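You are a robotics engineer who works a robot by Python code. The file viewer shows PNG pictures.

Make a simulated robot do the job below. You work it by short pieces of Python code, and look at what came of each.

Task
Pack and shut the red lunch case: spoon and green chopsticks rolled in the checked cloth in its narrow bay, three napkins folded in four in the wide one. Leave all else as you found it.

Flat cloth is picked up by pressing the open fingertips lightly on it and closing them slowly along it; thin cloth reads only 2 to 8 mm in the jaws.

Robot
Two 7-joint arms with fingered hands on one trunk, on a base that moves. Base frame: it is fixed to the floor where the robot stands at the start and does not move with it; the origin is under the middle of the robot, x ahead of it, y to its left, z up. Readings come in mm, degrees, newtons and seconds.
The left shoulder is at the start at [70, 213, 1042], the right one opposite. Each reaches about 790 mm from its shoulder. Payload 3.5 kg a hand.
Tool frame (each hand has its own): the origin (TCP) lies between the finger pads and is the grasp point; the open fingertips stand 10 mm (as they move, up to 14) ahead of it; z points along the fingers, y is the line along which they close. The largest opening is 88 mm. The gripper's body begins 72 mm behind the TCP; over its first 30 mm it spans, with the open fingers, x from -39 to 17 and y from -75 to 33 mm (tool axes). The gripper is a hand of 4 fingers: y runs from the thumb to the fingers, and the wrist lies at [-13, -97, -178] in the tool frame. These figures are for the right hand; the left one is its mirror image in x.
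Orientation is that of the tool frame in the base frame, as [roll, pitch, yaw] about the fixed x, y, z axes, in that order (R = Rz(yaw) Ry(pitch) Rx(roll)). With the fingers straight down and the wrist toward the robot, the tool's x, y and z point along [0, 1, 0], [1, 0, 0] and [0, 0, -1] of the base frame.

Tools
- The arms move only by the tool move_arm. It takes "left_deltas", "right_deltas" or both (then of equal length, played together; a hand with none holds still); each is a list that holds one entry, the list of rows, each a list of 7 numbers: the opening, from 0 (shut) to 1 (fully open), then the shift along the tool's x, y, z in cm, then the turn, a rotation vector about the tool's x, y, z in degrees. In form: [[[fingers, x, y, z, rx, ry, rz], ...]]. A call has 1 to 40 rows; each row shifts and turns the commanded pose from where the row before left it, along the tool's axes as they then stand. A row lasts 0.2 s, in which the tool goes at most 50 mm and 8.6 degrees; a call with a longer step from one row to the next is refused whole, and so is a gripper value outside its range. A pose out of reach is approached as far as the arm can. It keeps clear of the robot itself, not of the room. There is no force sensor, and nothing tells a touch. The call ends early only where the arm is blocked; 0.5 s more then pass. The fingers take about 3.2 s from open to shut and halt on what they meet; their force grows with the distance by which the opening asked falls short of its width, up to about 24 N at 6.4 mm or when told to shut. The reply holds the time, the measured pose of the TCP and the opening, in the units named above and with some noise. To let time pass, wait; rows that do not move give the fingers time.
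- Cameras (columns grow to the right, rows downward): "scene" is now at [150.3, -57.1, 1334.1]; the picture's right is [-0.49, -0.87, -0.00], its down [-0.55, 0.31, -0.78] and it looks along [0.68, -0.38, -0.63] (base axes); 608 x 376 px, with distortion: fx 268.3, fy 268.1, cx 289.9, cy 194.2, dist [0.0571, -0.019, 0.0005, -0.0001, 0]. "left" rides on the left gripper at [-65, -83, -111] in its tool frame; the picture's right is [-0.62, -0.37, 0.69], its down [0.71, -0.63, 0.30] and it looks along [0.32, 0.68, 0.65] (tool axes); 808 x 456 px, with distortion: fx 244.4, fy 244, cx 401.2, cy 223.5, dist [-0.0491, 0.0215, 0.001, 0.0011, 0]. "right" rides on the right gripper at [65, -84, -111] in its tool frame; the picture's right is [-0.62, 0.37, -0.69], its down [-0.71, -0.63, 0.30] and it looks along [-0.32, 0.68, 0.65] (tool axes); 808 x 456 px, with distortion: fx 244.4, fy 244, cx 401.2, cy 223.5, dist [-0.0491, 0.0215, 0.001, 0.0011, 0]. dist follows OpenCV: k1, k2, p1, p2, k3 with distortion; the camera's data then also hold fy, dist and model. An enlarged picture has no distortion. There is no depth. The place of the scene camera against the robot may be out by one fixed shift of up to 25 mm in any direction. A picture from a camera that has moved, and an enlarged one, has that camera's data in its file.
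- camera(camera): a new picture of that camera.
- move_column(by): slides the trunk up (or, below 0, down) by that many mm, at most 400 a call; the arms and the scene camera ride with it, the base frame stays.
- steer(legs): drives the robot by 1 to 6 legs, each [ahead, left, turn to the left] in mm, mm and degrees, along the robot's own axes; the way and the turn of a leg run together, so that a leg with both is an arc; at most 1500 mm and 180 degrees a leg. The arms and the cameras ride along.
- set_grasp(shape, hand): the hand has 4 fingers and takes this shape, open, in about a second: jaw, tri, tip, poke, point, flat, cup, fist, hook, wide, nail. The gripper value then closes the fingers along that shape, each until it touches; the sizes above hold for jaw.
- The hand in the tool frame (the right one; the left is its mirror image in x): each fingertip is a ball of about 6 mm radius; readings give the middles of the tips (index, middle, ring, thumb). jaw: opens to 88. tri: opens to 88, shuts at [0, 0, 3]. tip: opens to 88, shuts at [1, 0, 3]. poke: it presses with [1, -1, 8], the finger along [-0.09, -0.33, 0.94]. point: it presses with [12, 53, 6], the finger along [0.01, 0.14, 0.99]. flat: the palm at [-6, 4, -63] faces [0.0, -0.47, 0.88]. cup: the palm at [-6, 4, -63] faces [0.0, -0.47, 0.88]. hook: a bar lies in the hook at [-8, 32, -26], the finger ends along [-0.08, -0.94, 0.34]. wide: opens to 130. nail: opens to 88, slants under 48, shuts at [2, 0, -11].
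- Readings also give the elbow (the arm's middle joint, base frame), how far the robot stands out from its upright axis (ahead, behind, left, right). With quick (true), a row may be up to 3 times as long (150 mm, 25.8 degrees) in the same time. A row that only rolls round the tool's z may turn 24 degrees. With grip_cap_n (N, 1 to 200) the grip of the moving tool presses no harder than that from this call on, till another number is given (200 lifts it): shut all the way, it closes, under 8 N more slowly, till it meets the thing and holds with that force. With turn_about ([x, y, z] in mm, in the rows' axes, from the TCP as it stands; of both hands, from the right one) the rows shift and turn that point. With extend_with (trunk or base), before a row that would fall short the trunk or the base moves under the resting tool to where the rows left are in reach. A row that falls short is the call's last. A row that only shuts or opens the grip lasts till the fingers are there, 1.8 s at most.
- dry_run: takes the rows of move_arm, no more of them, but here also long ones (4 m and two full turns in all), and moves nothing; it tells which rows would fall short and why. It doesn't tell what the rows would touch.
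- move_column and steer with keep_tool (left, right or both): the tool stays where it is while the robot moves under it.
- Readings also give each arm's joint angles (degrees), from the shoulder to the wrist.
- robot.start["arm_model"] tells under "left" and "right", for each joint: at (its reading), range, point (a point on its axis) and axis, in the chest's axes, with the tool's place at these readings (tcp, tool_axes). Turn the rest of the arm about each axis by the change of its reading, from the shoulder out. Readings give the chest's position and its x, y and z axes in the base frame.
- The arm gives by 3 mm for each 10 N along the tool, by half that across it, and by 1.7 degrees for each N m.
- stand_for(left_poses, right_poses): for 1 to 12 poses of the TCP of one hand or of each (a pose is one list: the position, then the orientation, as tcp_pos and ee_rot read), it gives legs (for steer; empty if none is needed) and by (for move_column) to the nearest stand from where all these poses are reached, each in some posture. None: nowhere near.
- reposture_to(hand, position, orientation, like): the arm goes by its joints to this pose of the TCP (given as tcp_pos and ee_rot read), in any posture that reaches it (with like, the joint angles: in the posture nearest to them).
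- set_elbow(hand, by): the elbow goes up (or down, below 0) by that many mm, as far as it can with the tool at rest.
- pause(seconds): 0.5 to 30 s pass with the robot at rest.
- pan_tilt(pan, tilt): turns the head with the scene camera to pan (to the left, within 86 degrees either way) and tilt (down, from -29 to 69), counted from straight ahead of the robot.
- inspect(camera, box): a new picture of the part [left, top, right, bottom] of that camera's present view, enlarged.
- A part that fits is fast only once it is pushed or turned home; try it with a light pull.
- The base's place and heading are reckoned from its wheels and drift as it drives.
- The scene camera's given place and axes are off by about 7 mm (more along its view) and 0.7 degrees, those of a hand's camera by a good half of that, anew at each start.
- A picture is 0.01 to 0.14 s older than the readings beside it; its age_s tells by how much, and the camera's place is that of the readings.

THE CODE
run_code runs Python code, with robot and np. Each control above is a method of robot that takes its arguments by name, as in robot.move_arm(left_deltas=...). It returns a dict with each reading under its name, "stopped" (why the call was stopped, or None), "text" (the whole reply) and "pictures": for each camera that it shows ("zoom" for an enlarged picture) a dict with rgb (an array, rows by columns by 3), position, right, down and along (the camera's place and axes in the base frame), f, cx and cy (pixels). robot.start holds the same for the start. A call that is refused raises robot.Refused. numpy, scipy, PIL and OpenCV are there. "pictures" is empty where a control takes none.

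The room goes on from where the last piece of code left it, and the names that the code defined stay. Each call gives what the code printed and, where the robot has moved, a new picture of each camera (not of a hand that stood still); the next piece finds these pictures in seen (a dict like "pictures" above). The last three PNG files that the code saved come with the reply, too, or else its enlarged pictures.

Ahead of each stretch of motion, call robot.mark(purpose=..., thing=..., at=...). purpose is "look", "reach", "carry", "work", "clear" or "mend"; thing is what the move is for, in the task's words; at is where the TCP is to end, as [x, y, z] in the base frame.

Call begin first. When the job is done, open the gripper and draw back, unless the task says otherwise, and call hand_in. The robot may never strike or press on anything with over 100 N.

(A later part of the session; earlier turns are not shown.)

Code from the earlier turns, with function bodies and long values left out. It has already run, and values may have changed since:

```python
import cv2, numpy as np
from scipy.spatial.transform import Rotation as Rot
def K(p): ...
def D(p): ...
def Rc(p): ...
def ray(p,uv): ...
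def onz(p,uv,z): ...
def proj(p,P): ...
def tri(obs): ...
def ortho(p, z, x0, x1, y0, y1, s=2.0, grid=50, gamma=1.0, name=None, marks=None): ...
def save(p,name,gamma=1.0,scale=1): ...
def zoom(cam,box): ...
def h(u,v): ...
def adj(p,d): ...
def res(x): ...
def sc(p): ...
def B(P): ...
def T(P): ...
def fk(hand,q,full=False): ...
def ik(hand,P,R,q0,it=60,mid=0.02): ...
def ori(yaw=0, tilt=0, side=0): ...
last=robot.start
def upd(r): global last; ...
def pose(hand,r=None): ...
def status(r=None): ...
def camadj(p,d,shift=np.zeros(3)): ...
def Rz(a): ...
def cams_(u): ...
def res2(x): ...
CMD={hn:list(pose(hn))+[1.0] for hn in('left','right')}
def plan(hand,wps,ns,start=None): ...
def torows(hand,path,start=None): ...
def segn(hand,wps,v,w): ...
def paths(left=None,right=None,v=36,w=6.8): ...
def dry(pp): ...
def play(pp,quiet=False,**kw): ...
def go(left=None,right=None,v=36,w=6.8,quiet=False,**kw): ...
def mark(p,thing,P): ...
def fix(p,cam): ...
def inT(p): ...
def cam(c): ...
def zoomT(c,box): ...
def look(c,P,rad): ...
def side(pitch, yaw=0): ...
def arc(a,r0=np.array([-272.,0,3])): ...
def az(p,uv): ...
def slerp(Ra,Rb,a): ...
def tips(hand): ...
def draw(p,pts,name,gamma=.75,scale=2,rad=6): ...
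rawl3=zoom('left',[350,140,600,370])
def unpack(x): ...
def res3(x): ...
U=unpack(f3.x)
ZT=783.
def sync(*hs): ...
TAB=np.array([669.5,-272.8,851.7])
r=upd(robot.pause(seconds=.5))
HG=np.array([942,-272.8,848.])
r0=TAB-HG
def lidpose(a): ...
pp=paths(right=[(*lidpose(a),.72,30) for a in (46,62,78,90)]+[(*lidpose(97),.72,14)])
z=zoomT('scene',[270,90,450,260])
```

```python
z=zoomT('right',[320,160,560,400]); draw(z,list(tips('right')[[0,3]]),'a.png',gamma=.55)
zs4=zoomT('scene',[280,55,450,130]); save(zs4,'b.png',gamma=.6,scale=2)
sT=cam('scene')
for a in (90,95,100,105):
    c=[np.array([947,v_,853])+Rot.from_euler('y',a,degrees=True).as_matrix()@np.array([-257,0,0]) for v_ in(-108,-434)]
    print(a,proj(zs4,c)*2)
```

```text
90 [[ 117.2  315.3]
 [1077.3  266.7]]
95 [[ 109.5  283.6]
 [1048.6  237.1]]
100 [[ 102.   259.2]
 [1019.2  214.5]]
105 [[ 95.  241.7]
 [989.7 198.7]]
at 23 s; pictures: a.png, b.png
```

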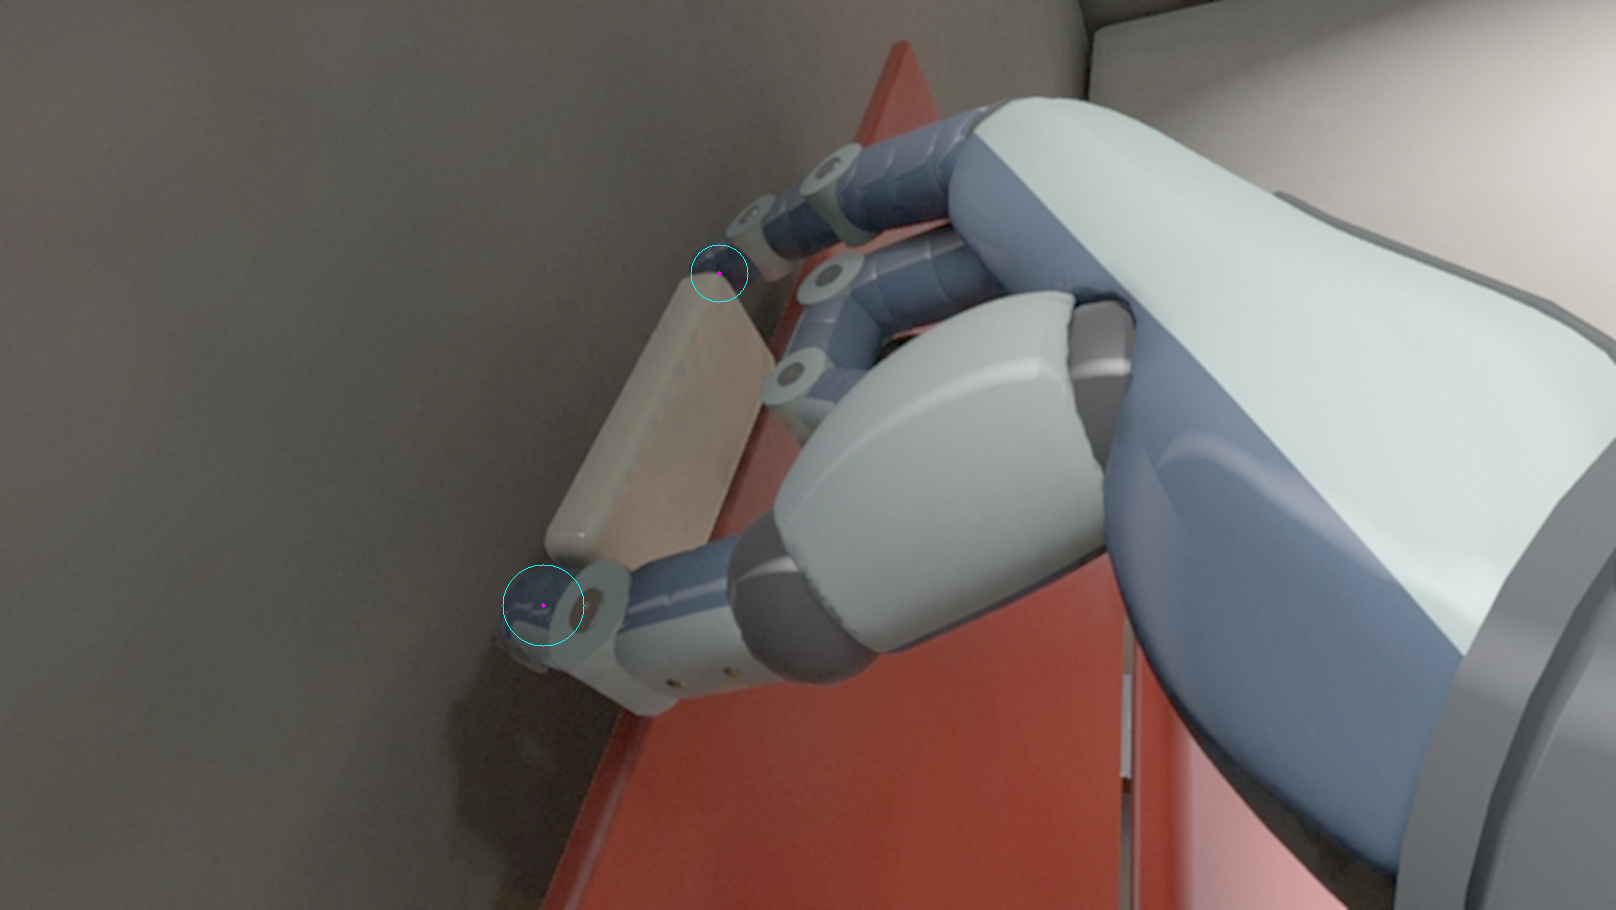

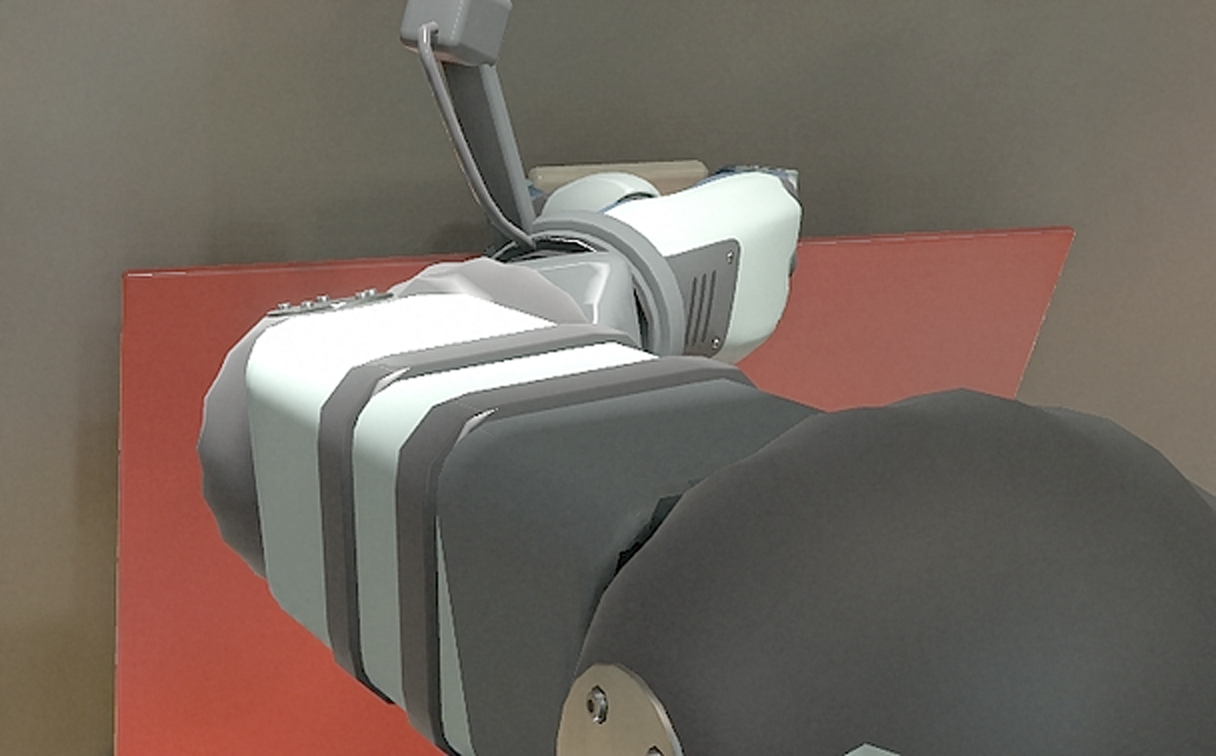

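```python
LIDOPEN=(pose('right')[0].copy(),pose('right')[1].copy())
sync('right'); P,R=CMD['right'][:2]
mark('clear','lid of the red lunch case',[820,-150,1000])
Rs=ori(5,0)
pp=paths(right=[(None,None,.95,None,1),(P+[-55,0,12],R,.95,22),([850,-200,1080],slerp(R,Rs,.4),.95),([800,-90,960],Rs,.95)])
dry(pp); play(pp); status()
```

```text
23 rows: every row is in reach
right fingertips at the last pose, as now bent (base frame): [[788.0, -291.0, 957.0], [747.0, -292.0, 999.0], [743.0, -305.0, 1007.0], [715.0, -278.0, 958.0]]
right at [799.8 -90.4 960. ] err [-0.2 -0.4  0. ] 0.4 deg w 78.4
left [735.9 262.7 870.5] z [0.0, -0.0, -1.0] y [1.0, 0.0, 0.0] w 21.8 nail q [112.0, 52.0, 46.0, 107.0, 37.0, 24.0, -42.0] elb [ 463.  424. 1219.]
right [799.8 -90.4 960. ] z [-0.0, 0.0, -1.0] y [1.0, 0.08, 0.0] w 78.4 tip q [134.0, -12.0, 9.0, 92.0, 4.0, -4.0, 9.0] elb [ 489. -153. 1342.]
t 29.3 stopped None chest [ 199.2   -2.9 1162.6] base [187.0, -52.8, -15.2]
at 29 s; pictures: scene, right
```

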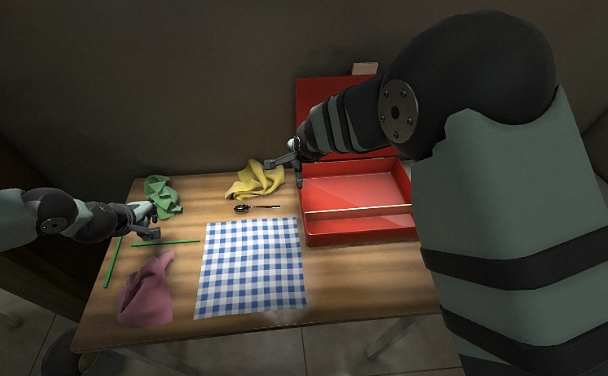

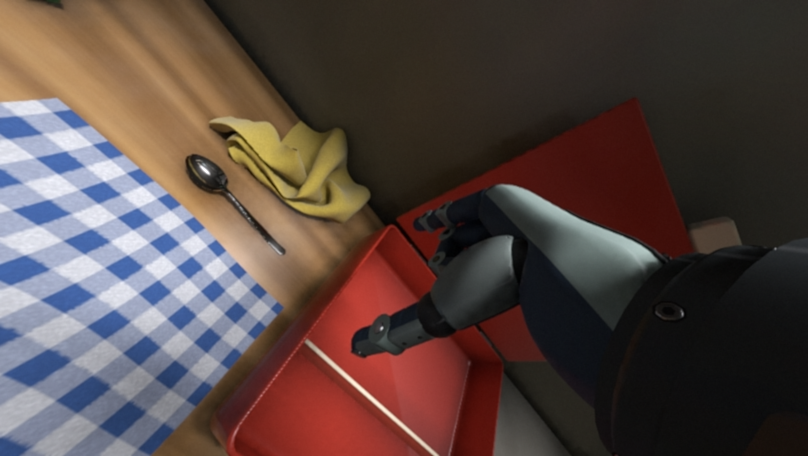

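```python
zc=zoomT('scene',[285,145,435,255])
ortho(zc,852,660,980,-460,-80,s=3,grid=20,gamma=.7,name='a.png')
lT=cam('left'); ortho(lT,ZT+6,680,820,140,420,s=4,grid=20,gamma=.7,name='b.png')
zr=look('right',[830,20,ZT],110); ortho(zr,ZT+5,760,900,-110,180,s=4,grid=20,gamma=.7,name='c.png')
```

```text
at 29 s; pictures: a.png, b.png, c.png
```

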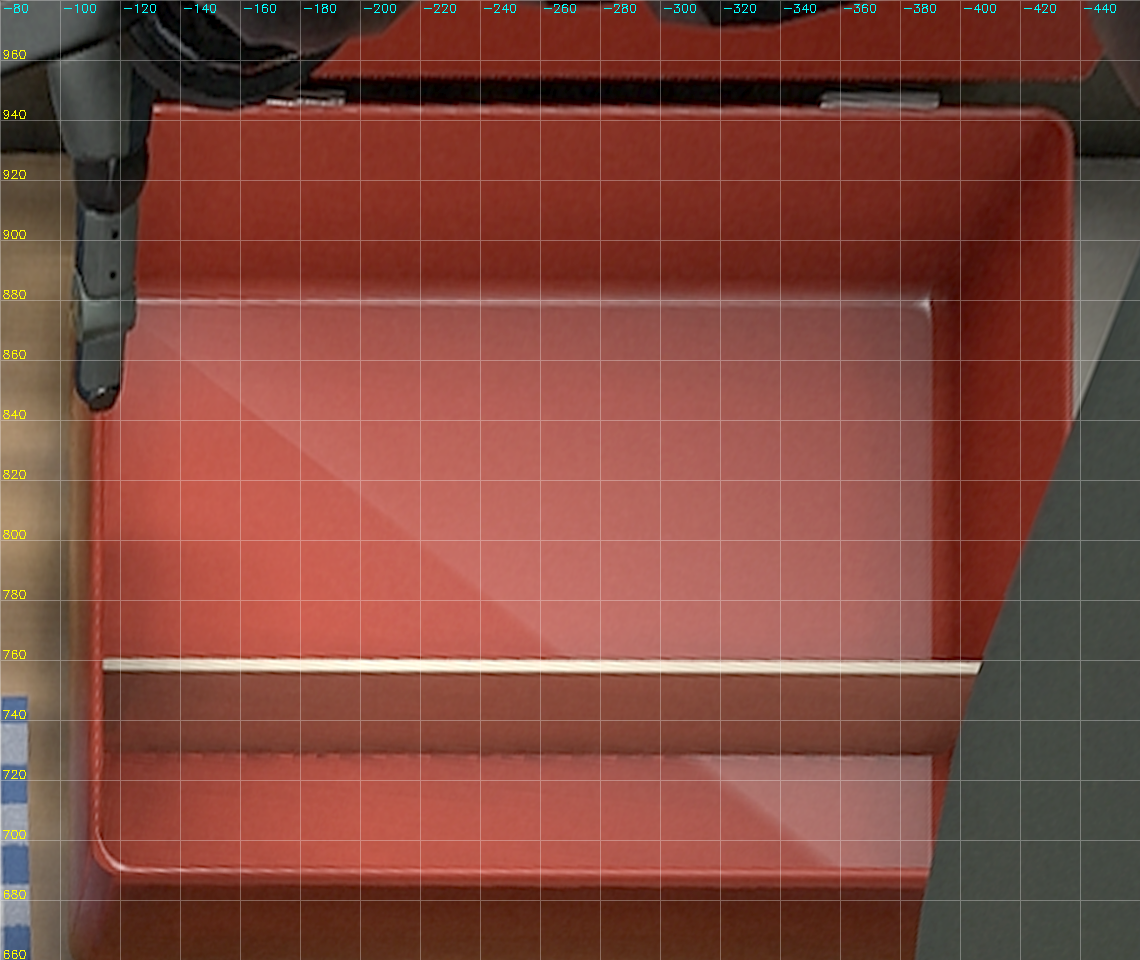

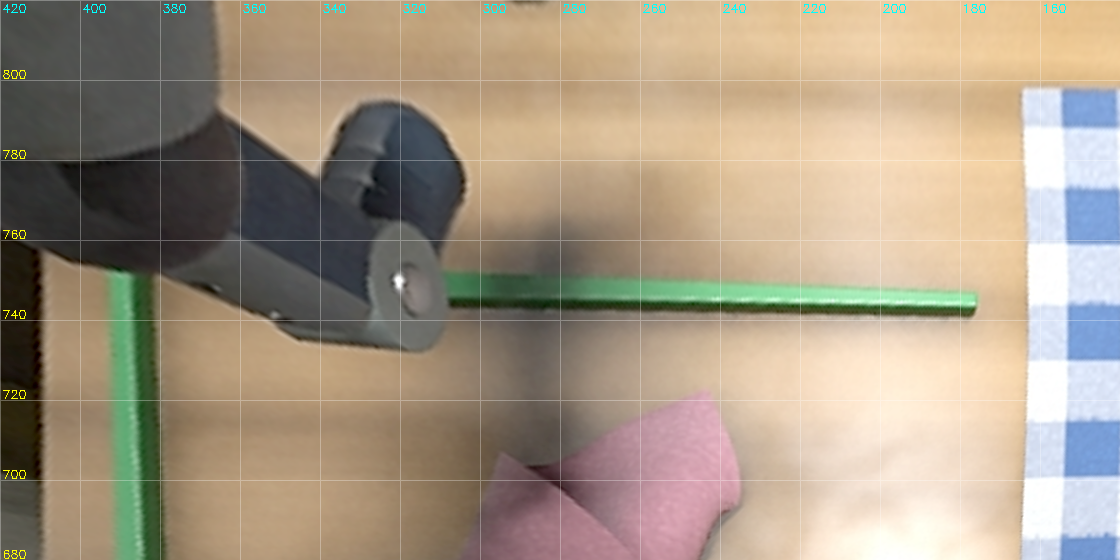

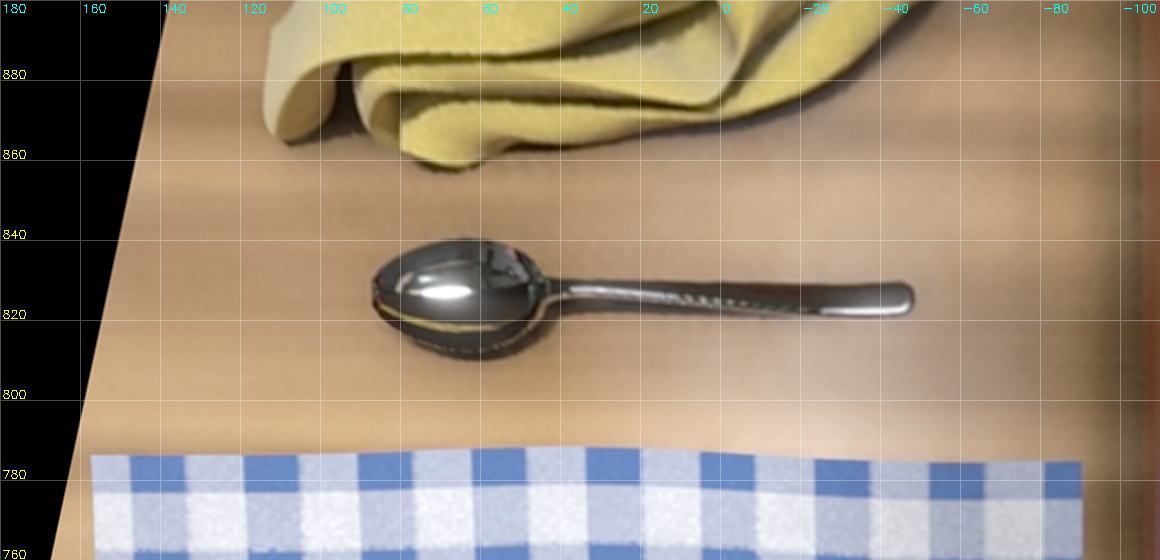

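```python
sync()
Rc1=ori(-2)
mark('reach','green chopstick',[747.5,277,778])
go(left=[([747.5,277,805],Rc1,.2,28),([747.5,277,779],Rc1,.2,9)])
print(last['left_fingertips'],tips('left'))
z=zoomT('left',[340,190,520,380]); draw(z,list(tips('left')[[0,3]]),'a.png')
```

```text
left at [747.1 276.8 778.6] err [-0.4 -0.2 -0.4] 0.2 deg w 17.9
[[-2.1, 15.5, -10.8], [7.2, -3.2, -40.1], [21.0, -5.8, -45.7], [-2.0, -15.1, -11.8]] [[762.5 274.2 789.3]
 [744.3 284.  818.7]
 [742.1 297.9 824.4]
 [732.  275.3 790.4]]
at 31 s; pictures: scene, left, a.png
```

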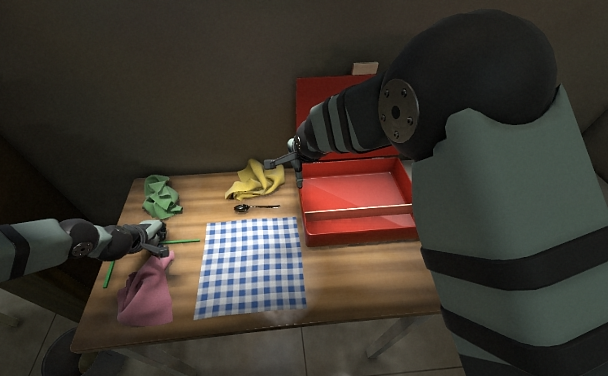

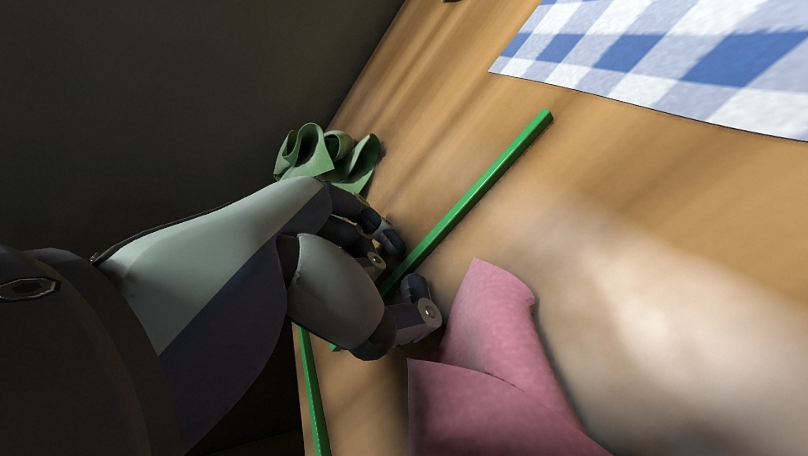

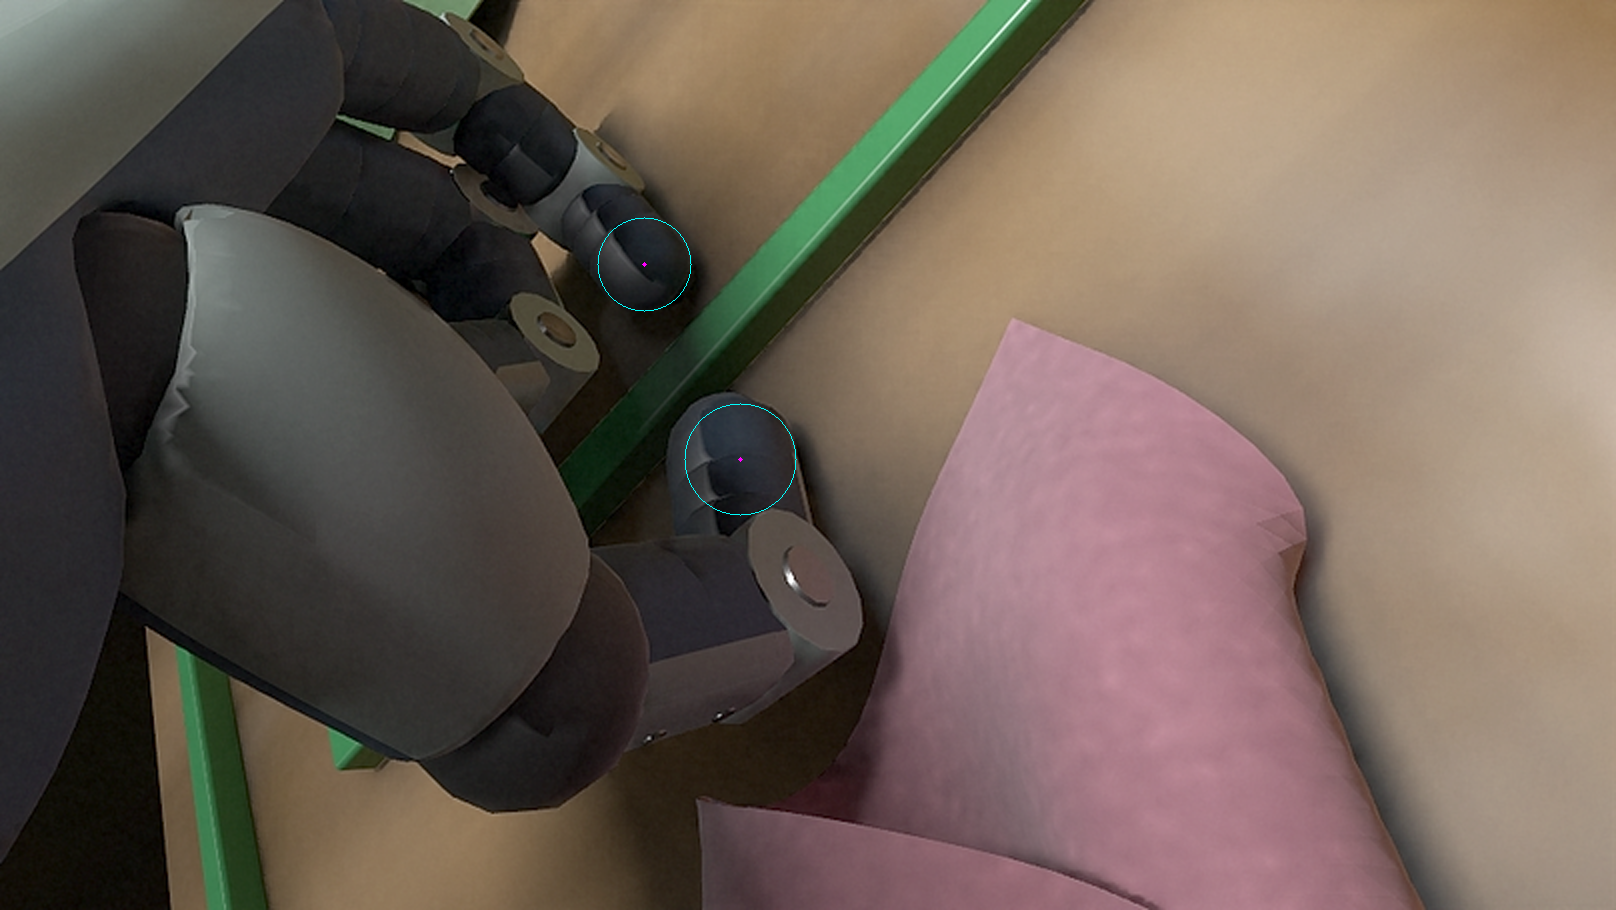

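```python
l3T=inT(camadj(rawl3,U['l']))
z=zoomT('left',[460,50,580,140]); save(z,'a.png',scale=2)
def corner(p,uv,w=6):
    g=cv2.cvtColor(p['rgb'],cv2.COLOR_RGB2GRAY); return cv2.cornerSubPix(g,np.array([[uv]],np.float32),(w,w),(-1,-1),(3,30,.01))[0,0]
l4=cam('left'); print(proj(z,[onz(l4,(489,71),783),onz(l4,(549,111),788)])*2)
print(tri([(l3T,h(989,71)),(l4,(488.5,71))]), tri([(l3T,h(1143,240)),(l4,(546,108.5))]))
```

```text
[[ 500.7  220.1]
 [1091.   612.9]]
(array([802.8, 162.9, 782. ]), [0.0, 0.0]) (array([747.2, 175.1, 787. ]), [0.1, 0.1])
at 31 s; pictures: a.png
```

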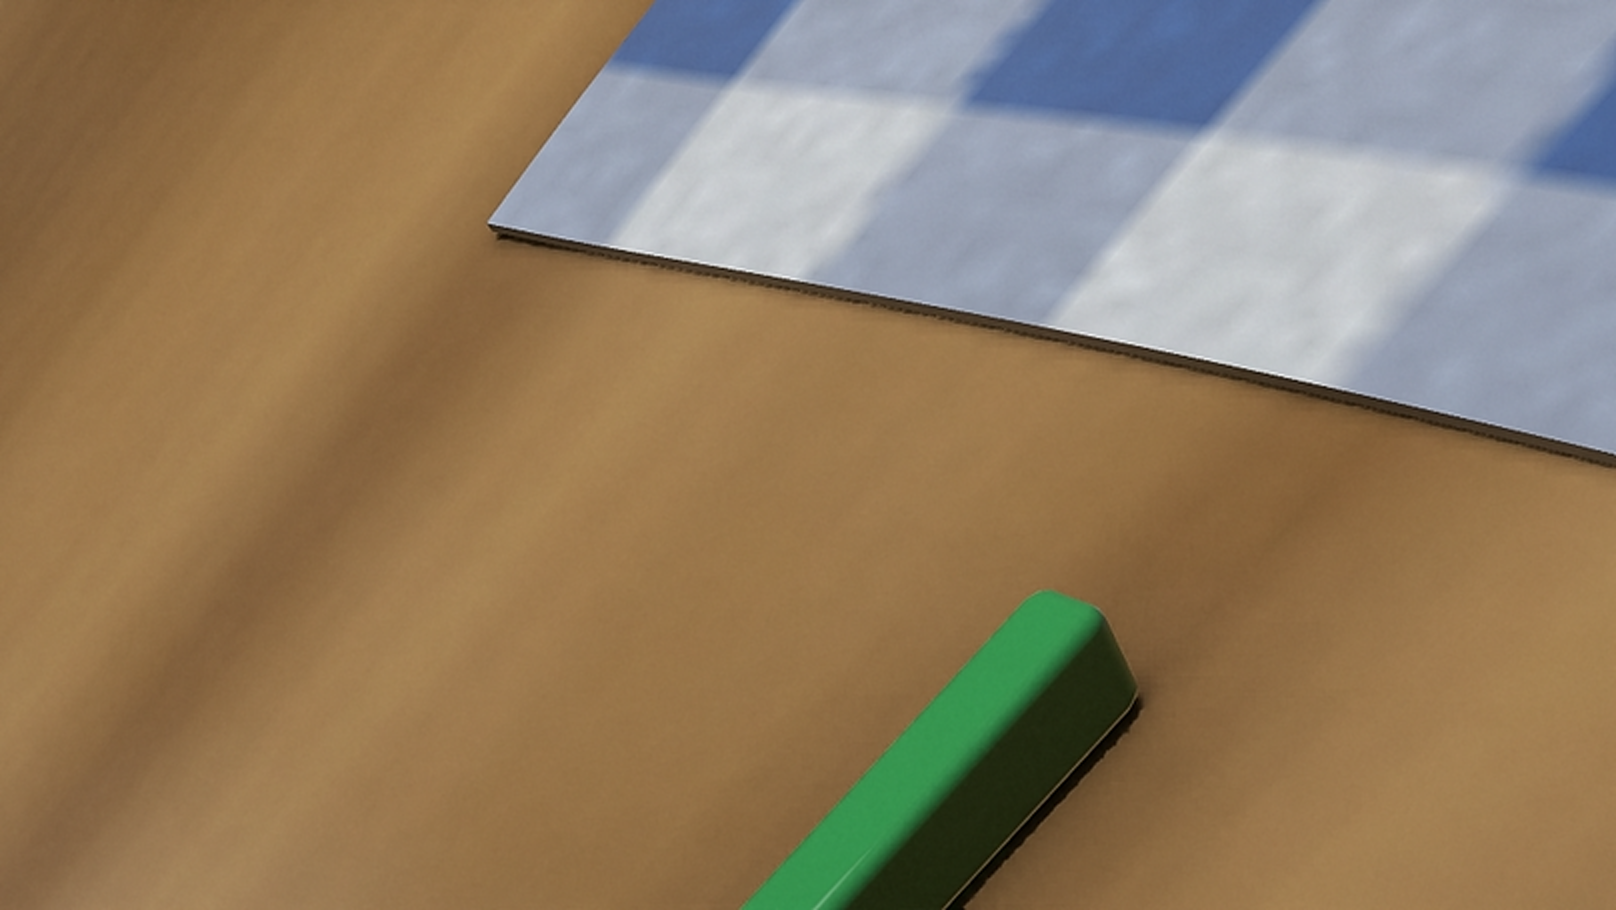

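```python
go(left=[([747.5,277,775.3],None,None,4)]); print(last['left_fingertips'],tips('left')[[0,3]])
def grip(left=None,right=None,n=1,**kw):
    pp={k:[(CMD[k][0],CMD[k][1],g)]*n for k,g in(('left',left),('right',right)) if g is not None}
    return play(pp,**kw)
grip(left=0,grip_cap_n=5); print(last['left_fingertips'],tips('left')[[0,3]])
mark('carry','green chopstick',[726,46,783])
go(left=[([747.5,277,799],None,None,8)]); print(last['left_fingertips'])
z=zoomT('left',[300,100,600,380]); draw(z,list(tips('left')[[0,3]]),'a.png')
```

```text
left at [747.4 277.2 776.4] err [-0.1  0.2  1.1] 0.1 deg w 17.9
[[-2.8, 13.5, -11.2], [7.2, -3.2, -40.1], [21.0, -5.8, -45.7], [-2.0, -15.1, -11.8]] [[760.8 273.9 787.6]
 [732.2 275.7 788.2]]
left at [747.9 277.  776.6] err [0.4 0.  1.3] 0.1 deg w 10.5
[[-2.3, 9.0, -10.7], [7.2, -3.2, -40.1], [21.0, -5.8, -45.7], [-1.9, -10.6, -11.8]] [[756.8 274.4 787.3]
 [737.2 275.5 788.4]]
left at [747.4 277.5 798.8] err [-0.1  0.5 -0.2] 0.1 deg w 2.7
[[-2.9, 6.3, -9.8], [6.6, -3.4, -46.6], [21.5, -5.5, -52.0], [-1.6, -8.9, -12.3]]
at 34 s; pictures: scene, left, a.png
```

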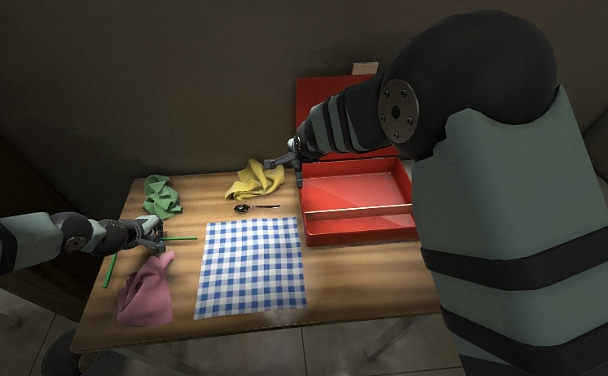

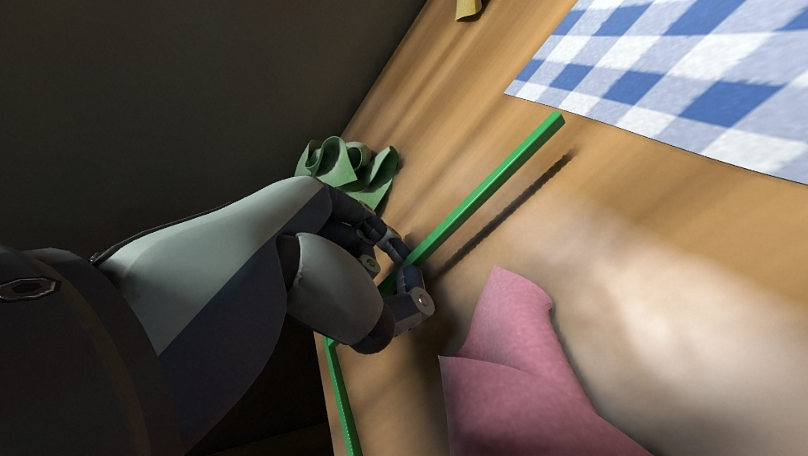

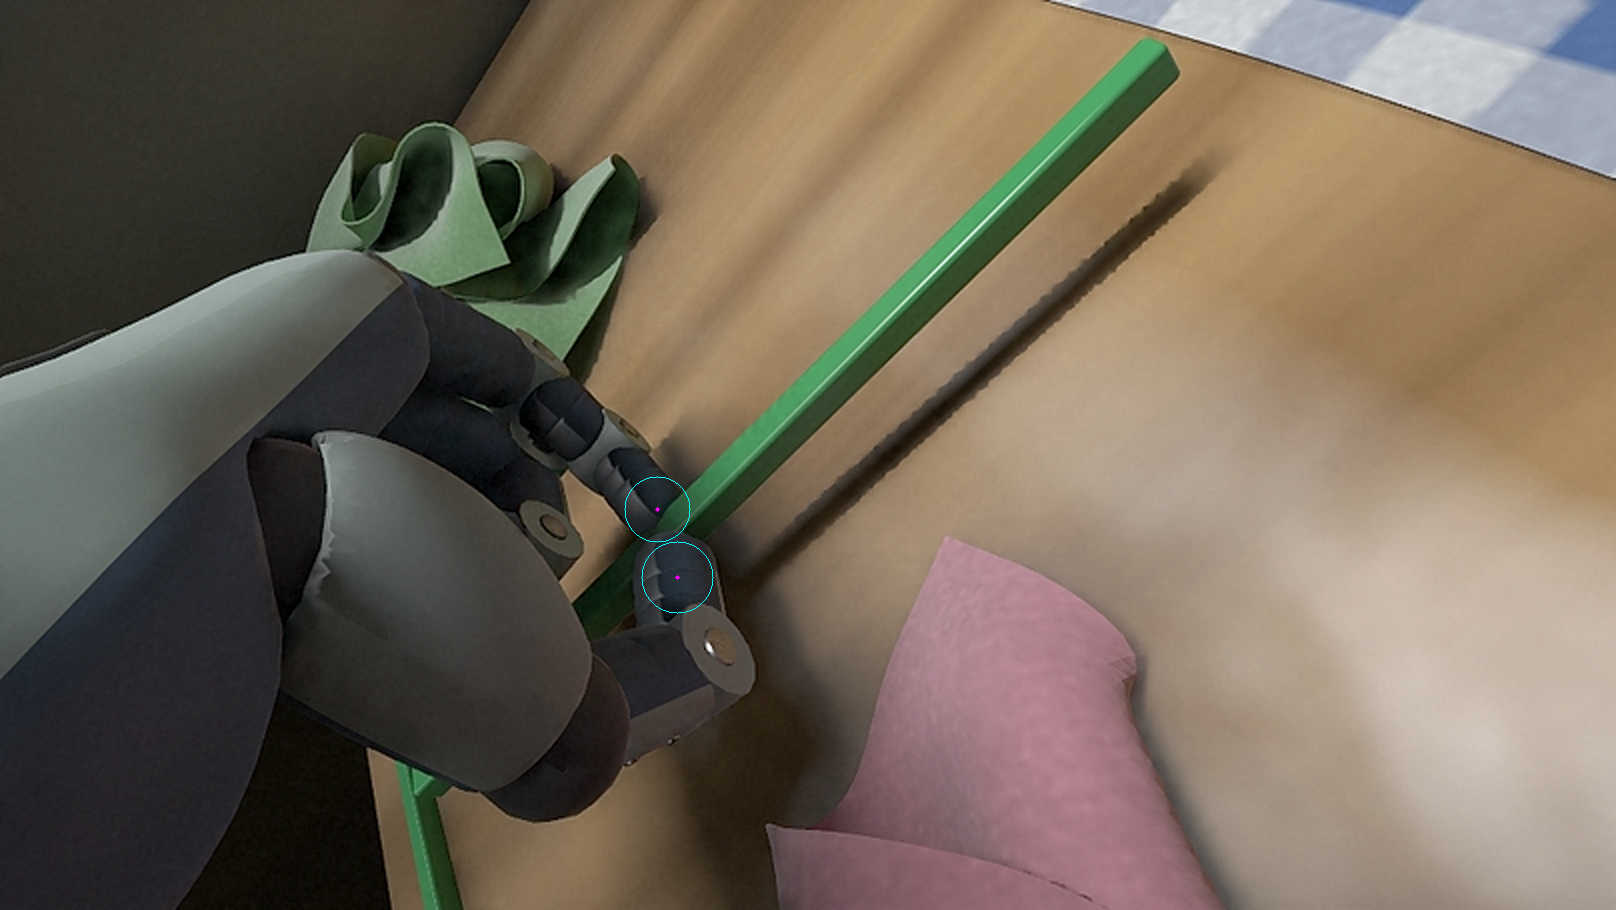

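```python
e=onz(z,h(1152,45),799+11+2); print('tip',e)
Rp=ori(0.5)
go(left=[([742,200,822],slerp(Rc1,Rp,.4),None,30),([732,70,808],Rp,None,36),([731,46,779.5],Rp,None,12)])
mark('clear','green chopstick',[731,46,815])
grip(left=.16)
mark('reach','second green chopstick',[712,388,830])
for yw in (92,-88):
    pp=paths(left=[([731,48,812],None,.16,14),([725,200,870],ori(yw*.45),.2),([712,386,840],ori(yw),.2)]+[([712,386,777],ori(yw),.2)])
    dry(pp)
```

```text
tip [738.2 177.8 812. ]
left at [730.8  46.4 779. ] err [-0.2  0.4 -0.5] 0.3 deg w 2.7
left at [731.2  46.4 779.5] err [ 0.2  0.4 -0. ] 0.3 deg w 14.4
20 rows: every row is in reach
left fingertips at the last pose, as now bent (base frame): [[790.0, 211.0, 787.0], [777.0, 196.0, 817.0], [763.0, 197.0, 825.0], [784.0, 185.0, 789.0]]
20 rows: every row is in reach
left fingertips at the last pose, as now bent (base frame): [[780.0, 186.0, 787.0], [793.0, 201.0, 817.0], [807.0, 200.0, 825.0], [786.0, 213.0, 789.0]]
at 38 s; pictures: scene, left
```

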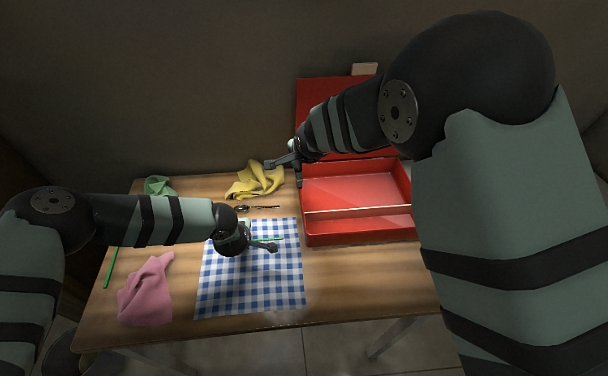

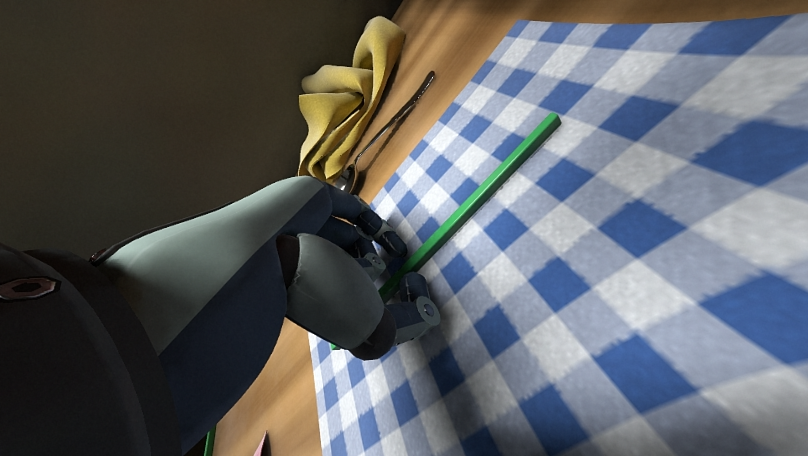

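```python
upd(robot.set_grasp(shape='nail',hand='right')); sync(); CMD['right'][2]=1.
Rc2=ori(92)
pp=paths(left=[([731,47,808],None,.2,12),([725,200,870],ori(42),.2),([712,386,835],Rc2,.2)],
         right=[([803,-88,957],None,.8),([815,-45,915],ori(2),.4),([832,16,825],ori(-1),.24)])
dry(pp); play(pp); status()
zl=look('left',[720,385,ZT],100); ortho(zl,781.5+6,610,830,320,440,s=4,grid=20,gamma=.7,name='a.png')
zr=look('right',[830,20,ZT],90); ortho(zr,776+5,700,900,-110,180,s=4,grid=20,gamma=.7,name='b.png')
```

```text
18 rows: every row is in reach
left fingertips at the last pose, as now bent (base frame): [[788.0, 211.0, 844.0], [776.0, 196.0, 874.0], [762.0, 197.0, 880.0], [783.0, 185.0, 846.0]]
right fingertips at the last pose, as now bent (base frame): [[856.0, -202.0, 823.0], [803.0, -195.0, 864.0], [798.0, -208.0, 872.0], [761.0, -176.0, 824.0]]
left at [710.8 386.7 834.3] err [-1.2  0.7 -0.7] 0.5 deg w 16.4
right at [831.1  16.9 824.4] err [-0.9  0.9 -0.6] 0.6 deg w 21.4
left [710.8 386.7 834.3] z [-0.0, -0.01, -1.0] y [-0.04, 1.0, -0.01] w 16.4 nail q [108.0, 23.0, 27.0, 79.0, 69.0, -5.0, 54.0] elb [ 542.  307. 1220.]
right [831.1  16.9 824.4] z [-0.01, 0.0, -1.0] y [1.0, -0.01, -0.01] w 21.4 nail q [100.0, -20.0, 25.0, 55.0, 31.0, -5.0, 3.0] elb [ 537. -111. 1184.]
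t 43.7 stopped None chest [ 199.9   -2.8 1161.7] base [187.0, -52.8, -15.2]
at 44 s; pictures: scene, right, left, a.png, b.png
```

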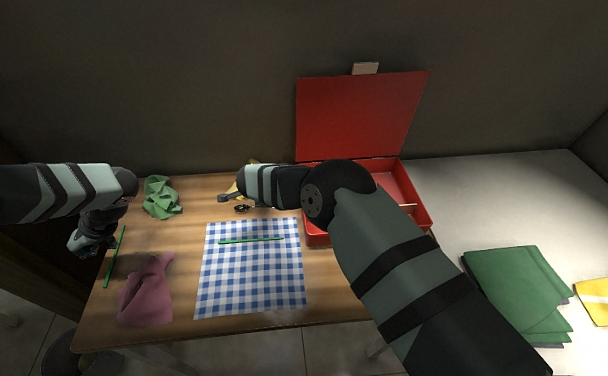

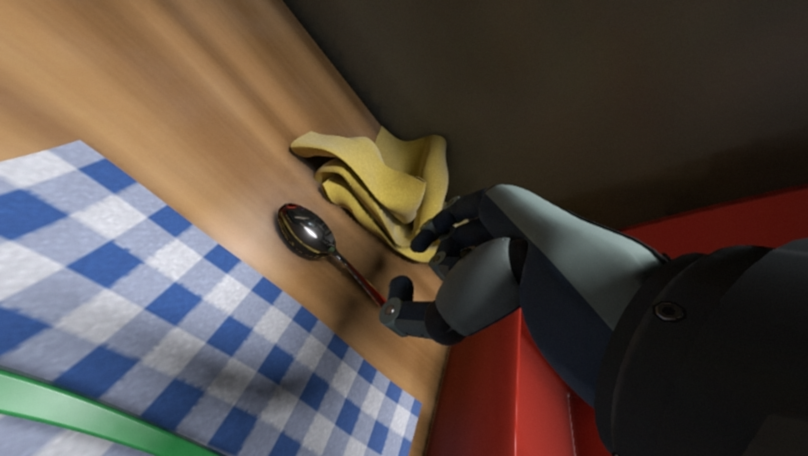

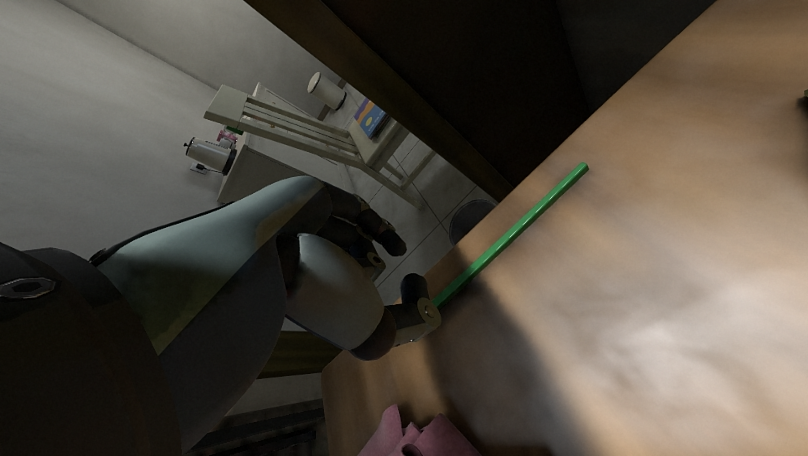

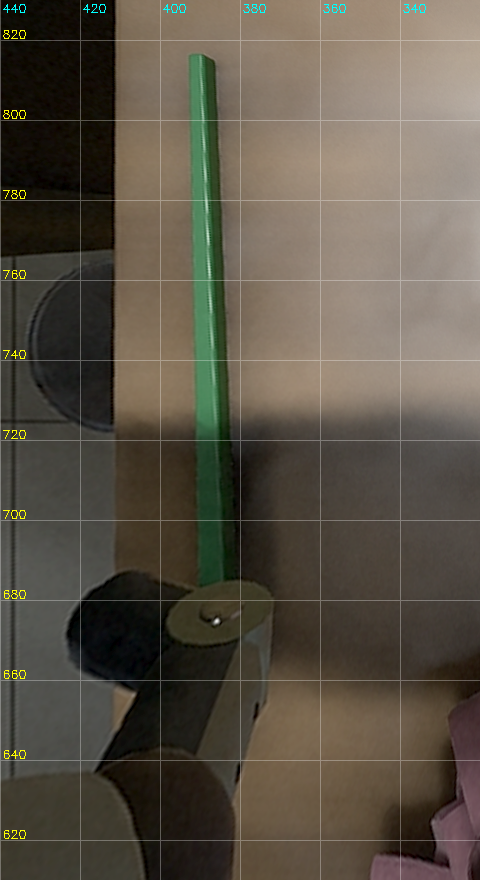

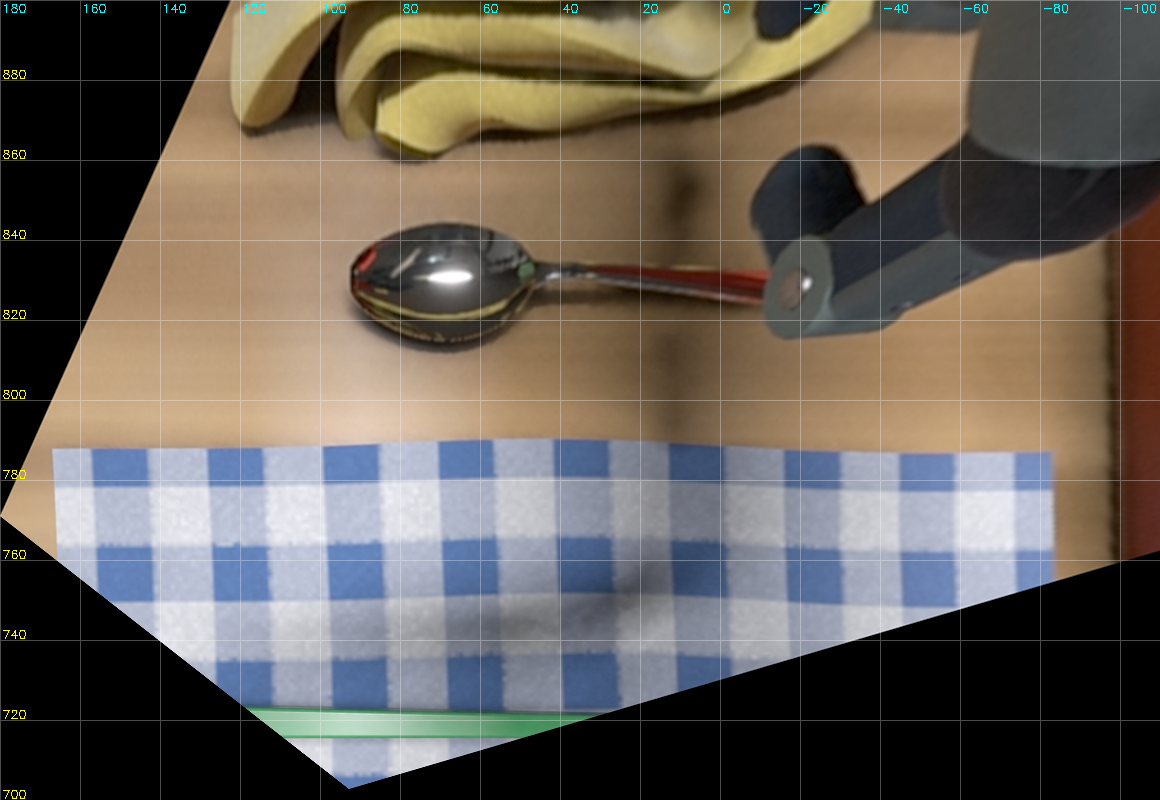

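```python
sync()
mark('reach','second green chopstick and spoon',[712,387.7,776])
go(left=[([712,387.7,795],ori(91.5),.2,20),([712,387.7,775.8],None,None,7)], right=[([830,24,790],ori(-1),.22,20),([830,24,770.5],None,None,7)])
for hn in('left','right'): print(last[hn+'_fingertips'],tips(hn)[[0,3]].tolist())
z=zoomT('left',[340,190,520,380]); draw(z,list(tips('left')[[0,3]]),'a.png',scale=1)
z=zoomT('right',[280,190,480,380]); draw(z,list(tips('right')[[0,3]]),'b.png',scale=1)
```

```text
left at [712.5 388.7 776. ] err [0.5 1.  0.2] 0.5 deg w 17.6
right at [829.7  24.  770.9] err [-0.3 -0.   0.4] 0.6 deg w 20.3
[[-1.7, 13.3, -11.4], [7.3, -4.6, -39.5], [20.3, -5.6, -46.3], [-1.4, -14.9, -13.0]] [[713.6867962929671, 402.0437843573204, 787.4347852713679], [714.2127836663933, 373.8442271030227, 788.9834324050237]]
[[1.4, 16.3, -10.1], [-6.6, -3.0, -39.6], [-20.4, -6.3, -46.6], [2.0, -17.2, -10.7]] [[845.963535130144, 24.948568175652017, 781.0852077621512], [812.4880394630406, 26.42536055517496, 781.509794749147]]
at 45 s; pictures: scene, right, left, a.png, b.png
```

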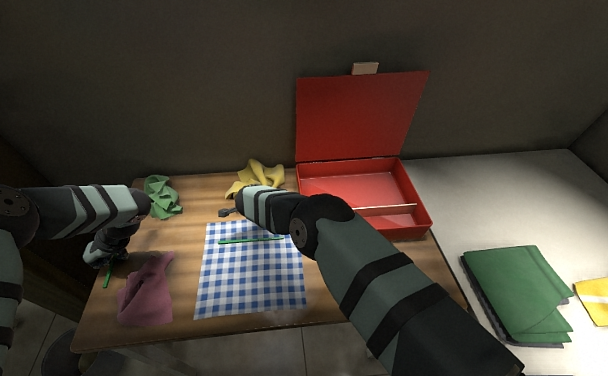

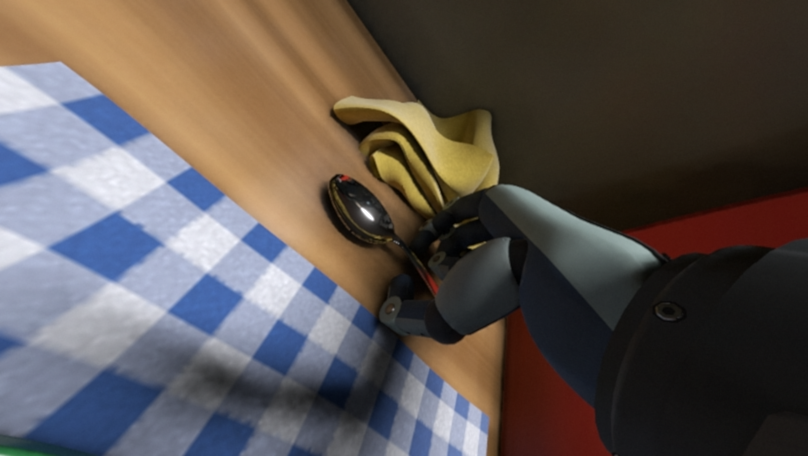

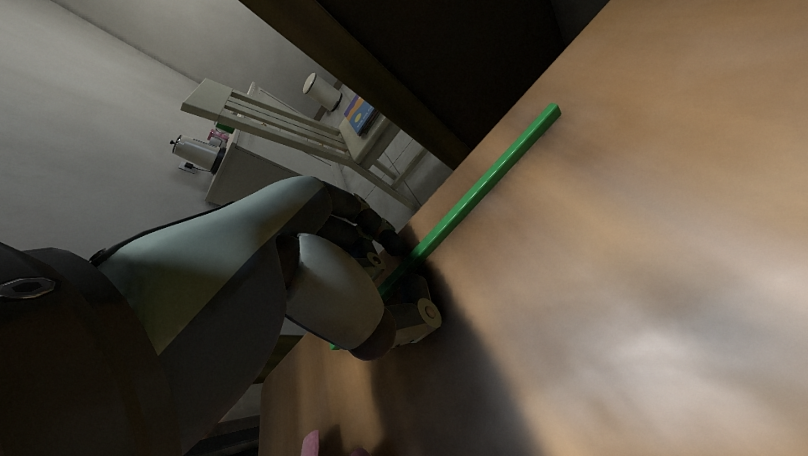

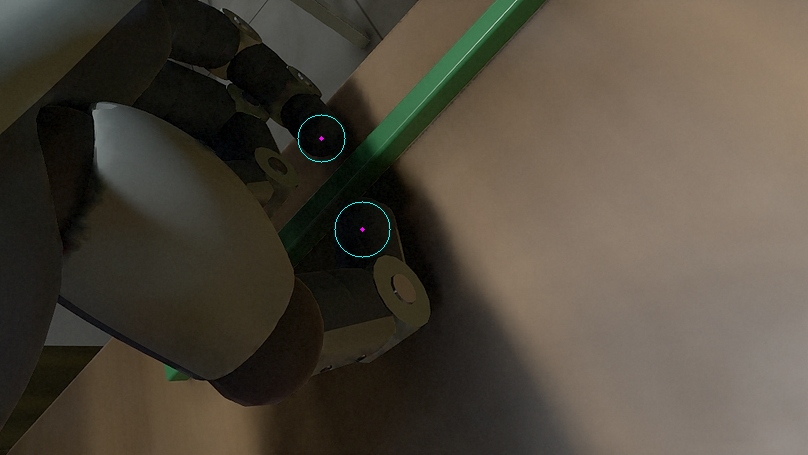

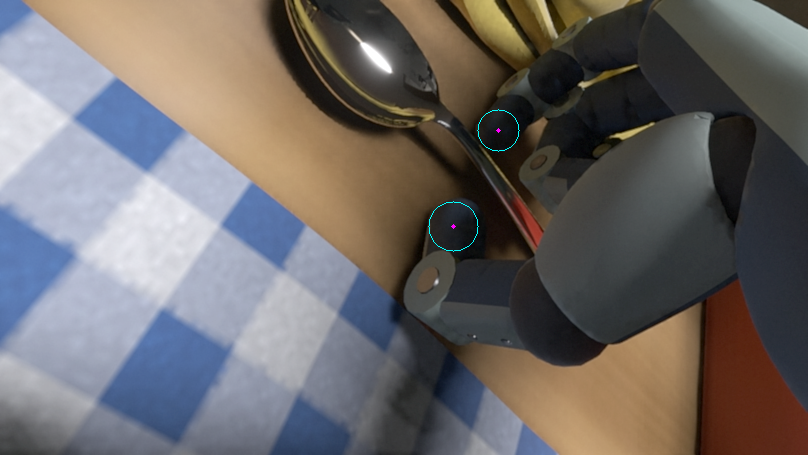

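```python
grip(left=0,right=0,grip_cap_n=5)
mark('carry','spoon',[710,30,776])
go(left=[([712,387.7,800],None,None,8)],right=[([830,24,795],None,None,8)])
for hn in('left','right'): print(last[hn+'_fingertips'])
z=zoomT('right',[250,140,500,380]); draw(z,list(tips('right')[[0,3]]),'b.png',scale=1)
```

```text
left at [712.3 388.6 775.6] err [ 0.3  0.9 -0.2] 0.4 deg w 4.3
right at [829.7  23.8 770.7] err [-0.3 -0.2  0.2] 0.7 deg w 0.0
left at [712.5 387.6 799.1] err [ 0.5 -0.1 -0.9] 0.4 deg w 3.1
right at [829.9  23.1 795.5] err [-0.1 -0.9  0.5] 0.7 deg w 0.0
[[-2.7, 6.2, -11.0], [7.3, -1.6, -47.4], [21.2, -4.8, -53.5], [-1.7, -9.1, -12.0]]
[[4.1, 2.1, -10.4], [-7.2, -1.7, -48.8], [-20.7, -4.4, -53.6], [1.4, -6.3, -11.6]]
at 48 s; pictures: scene, right, left, b.png
```

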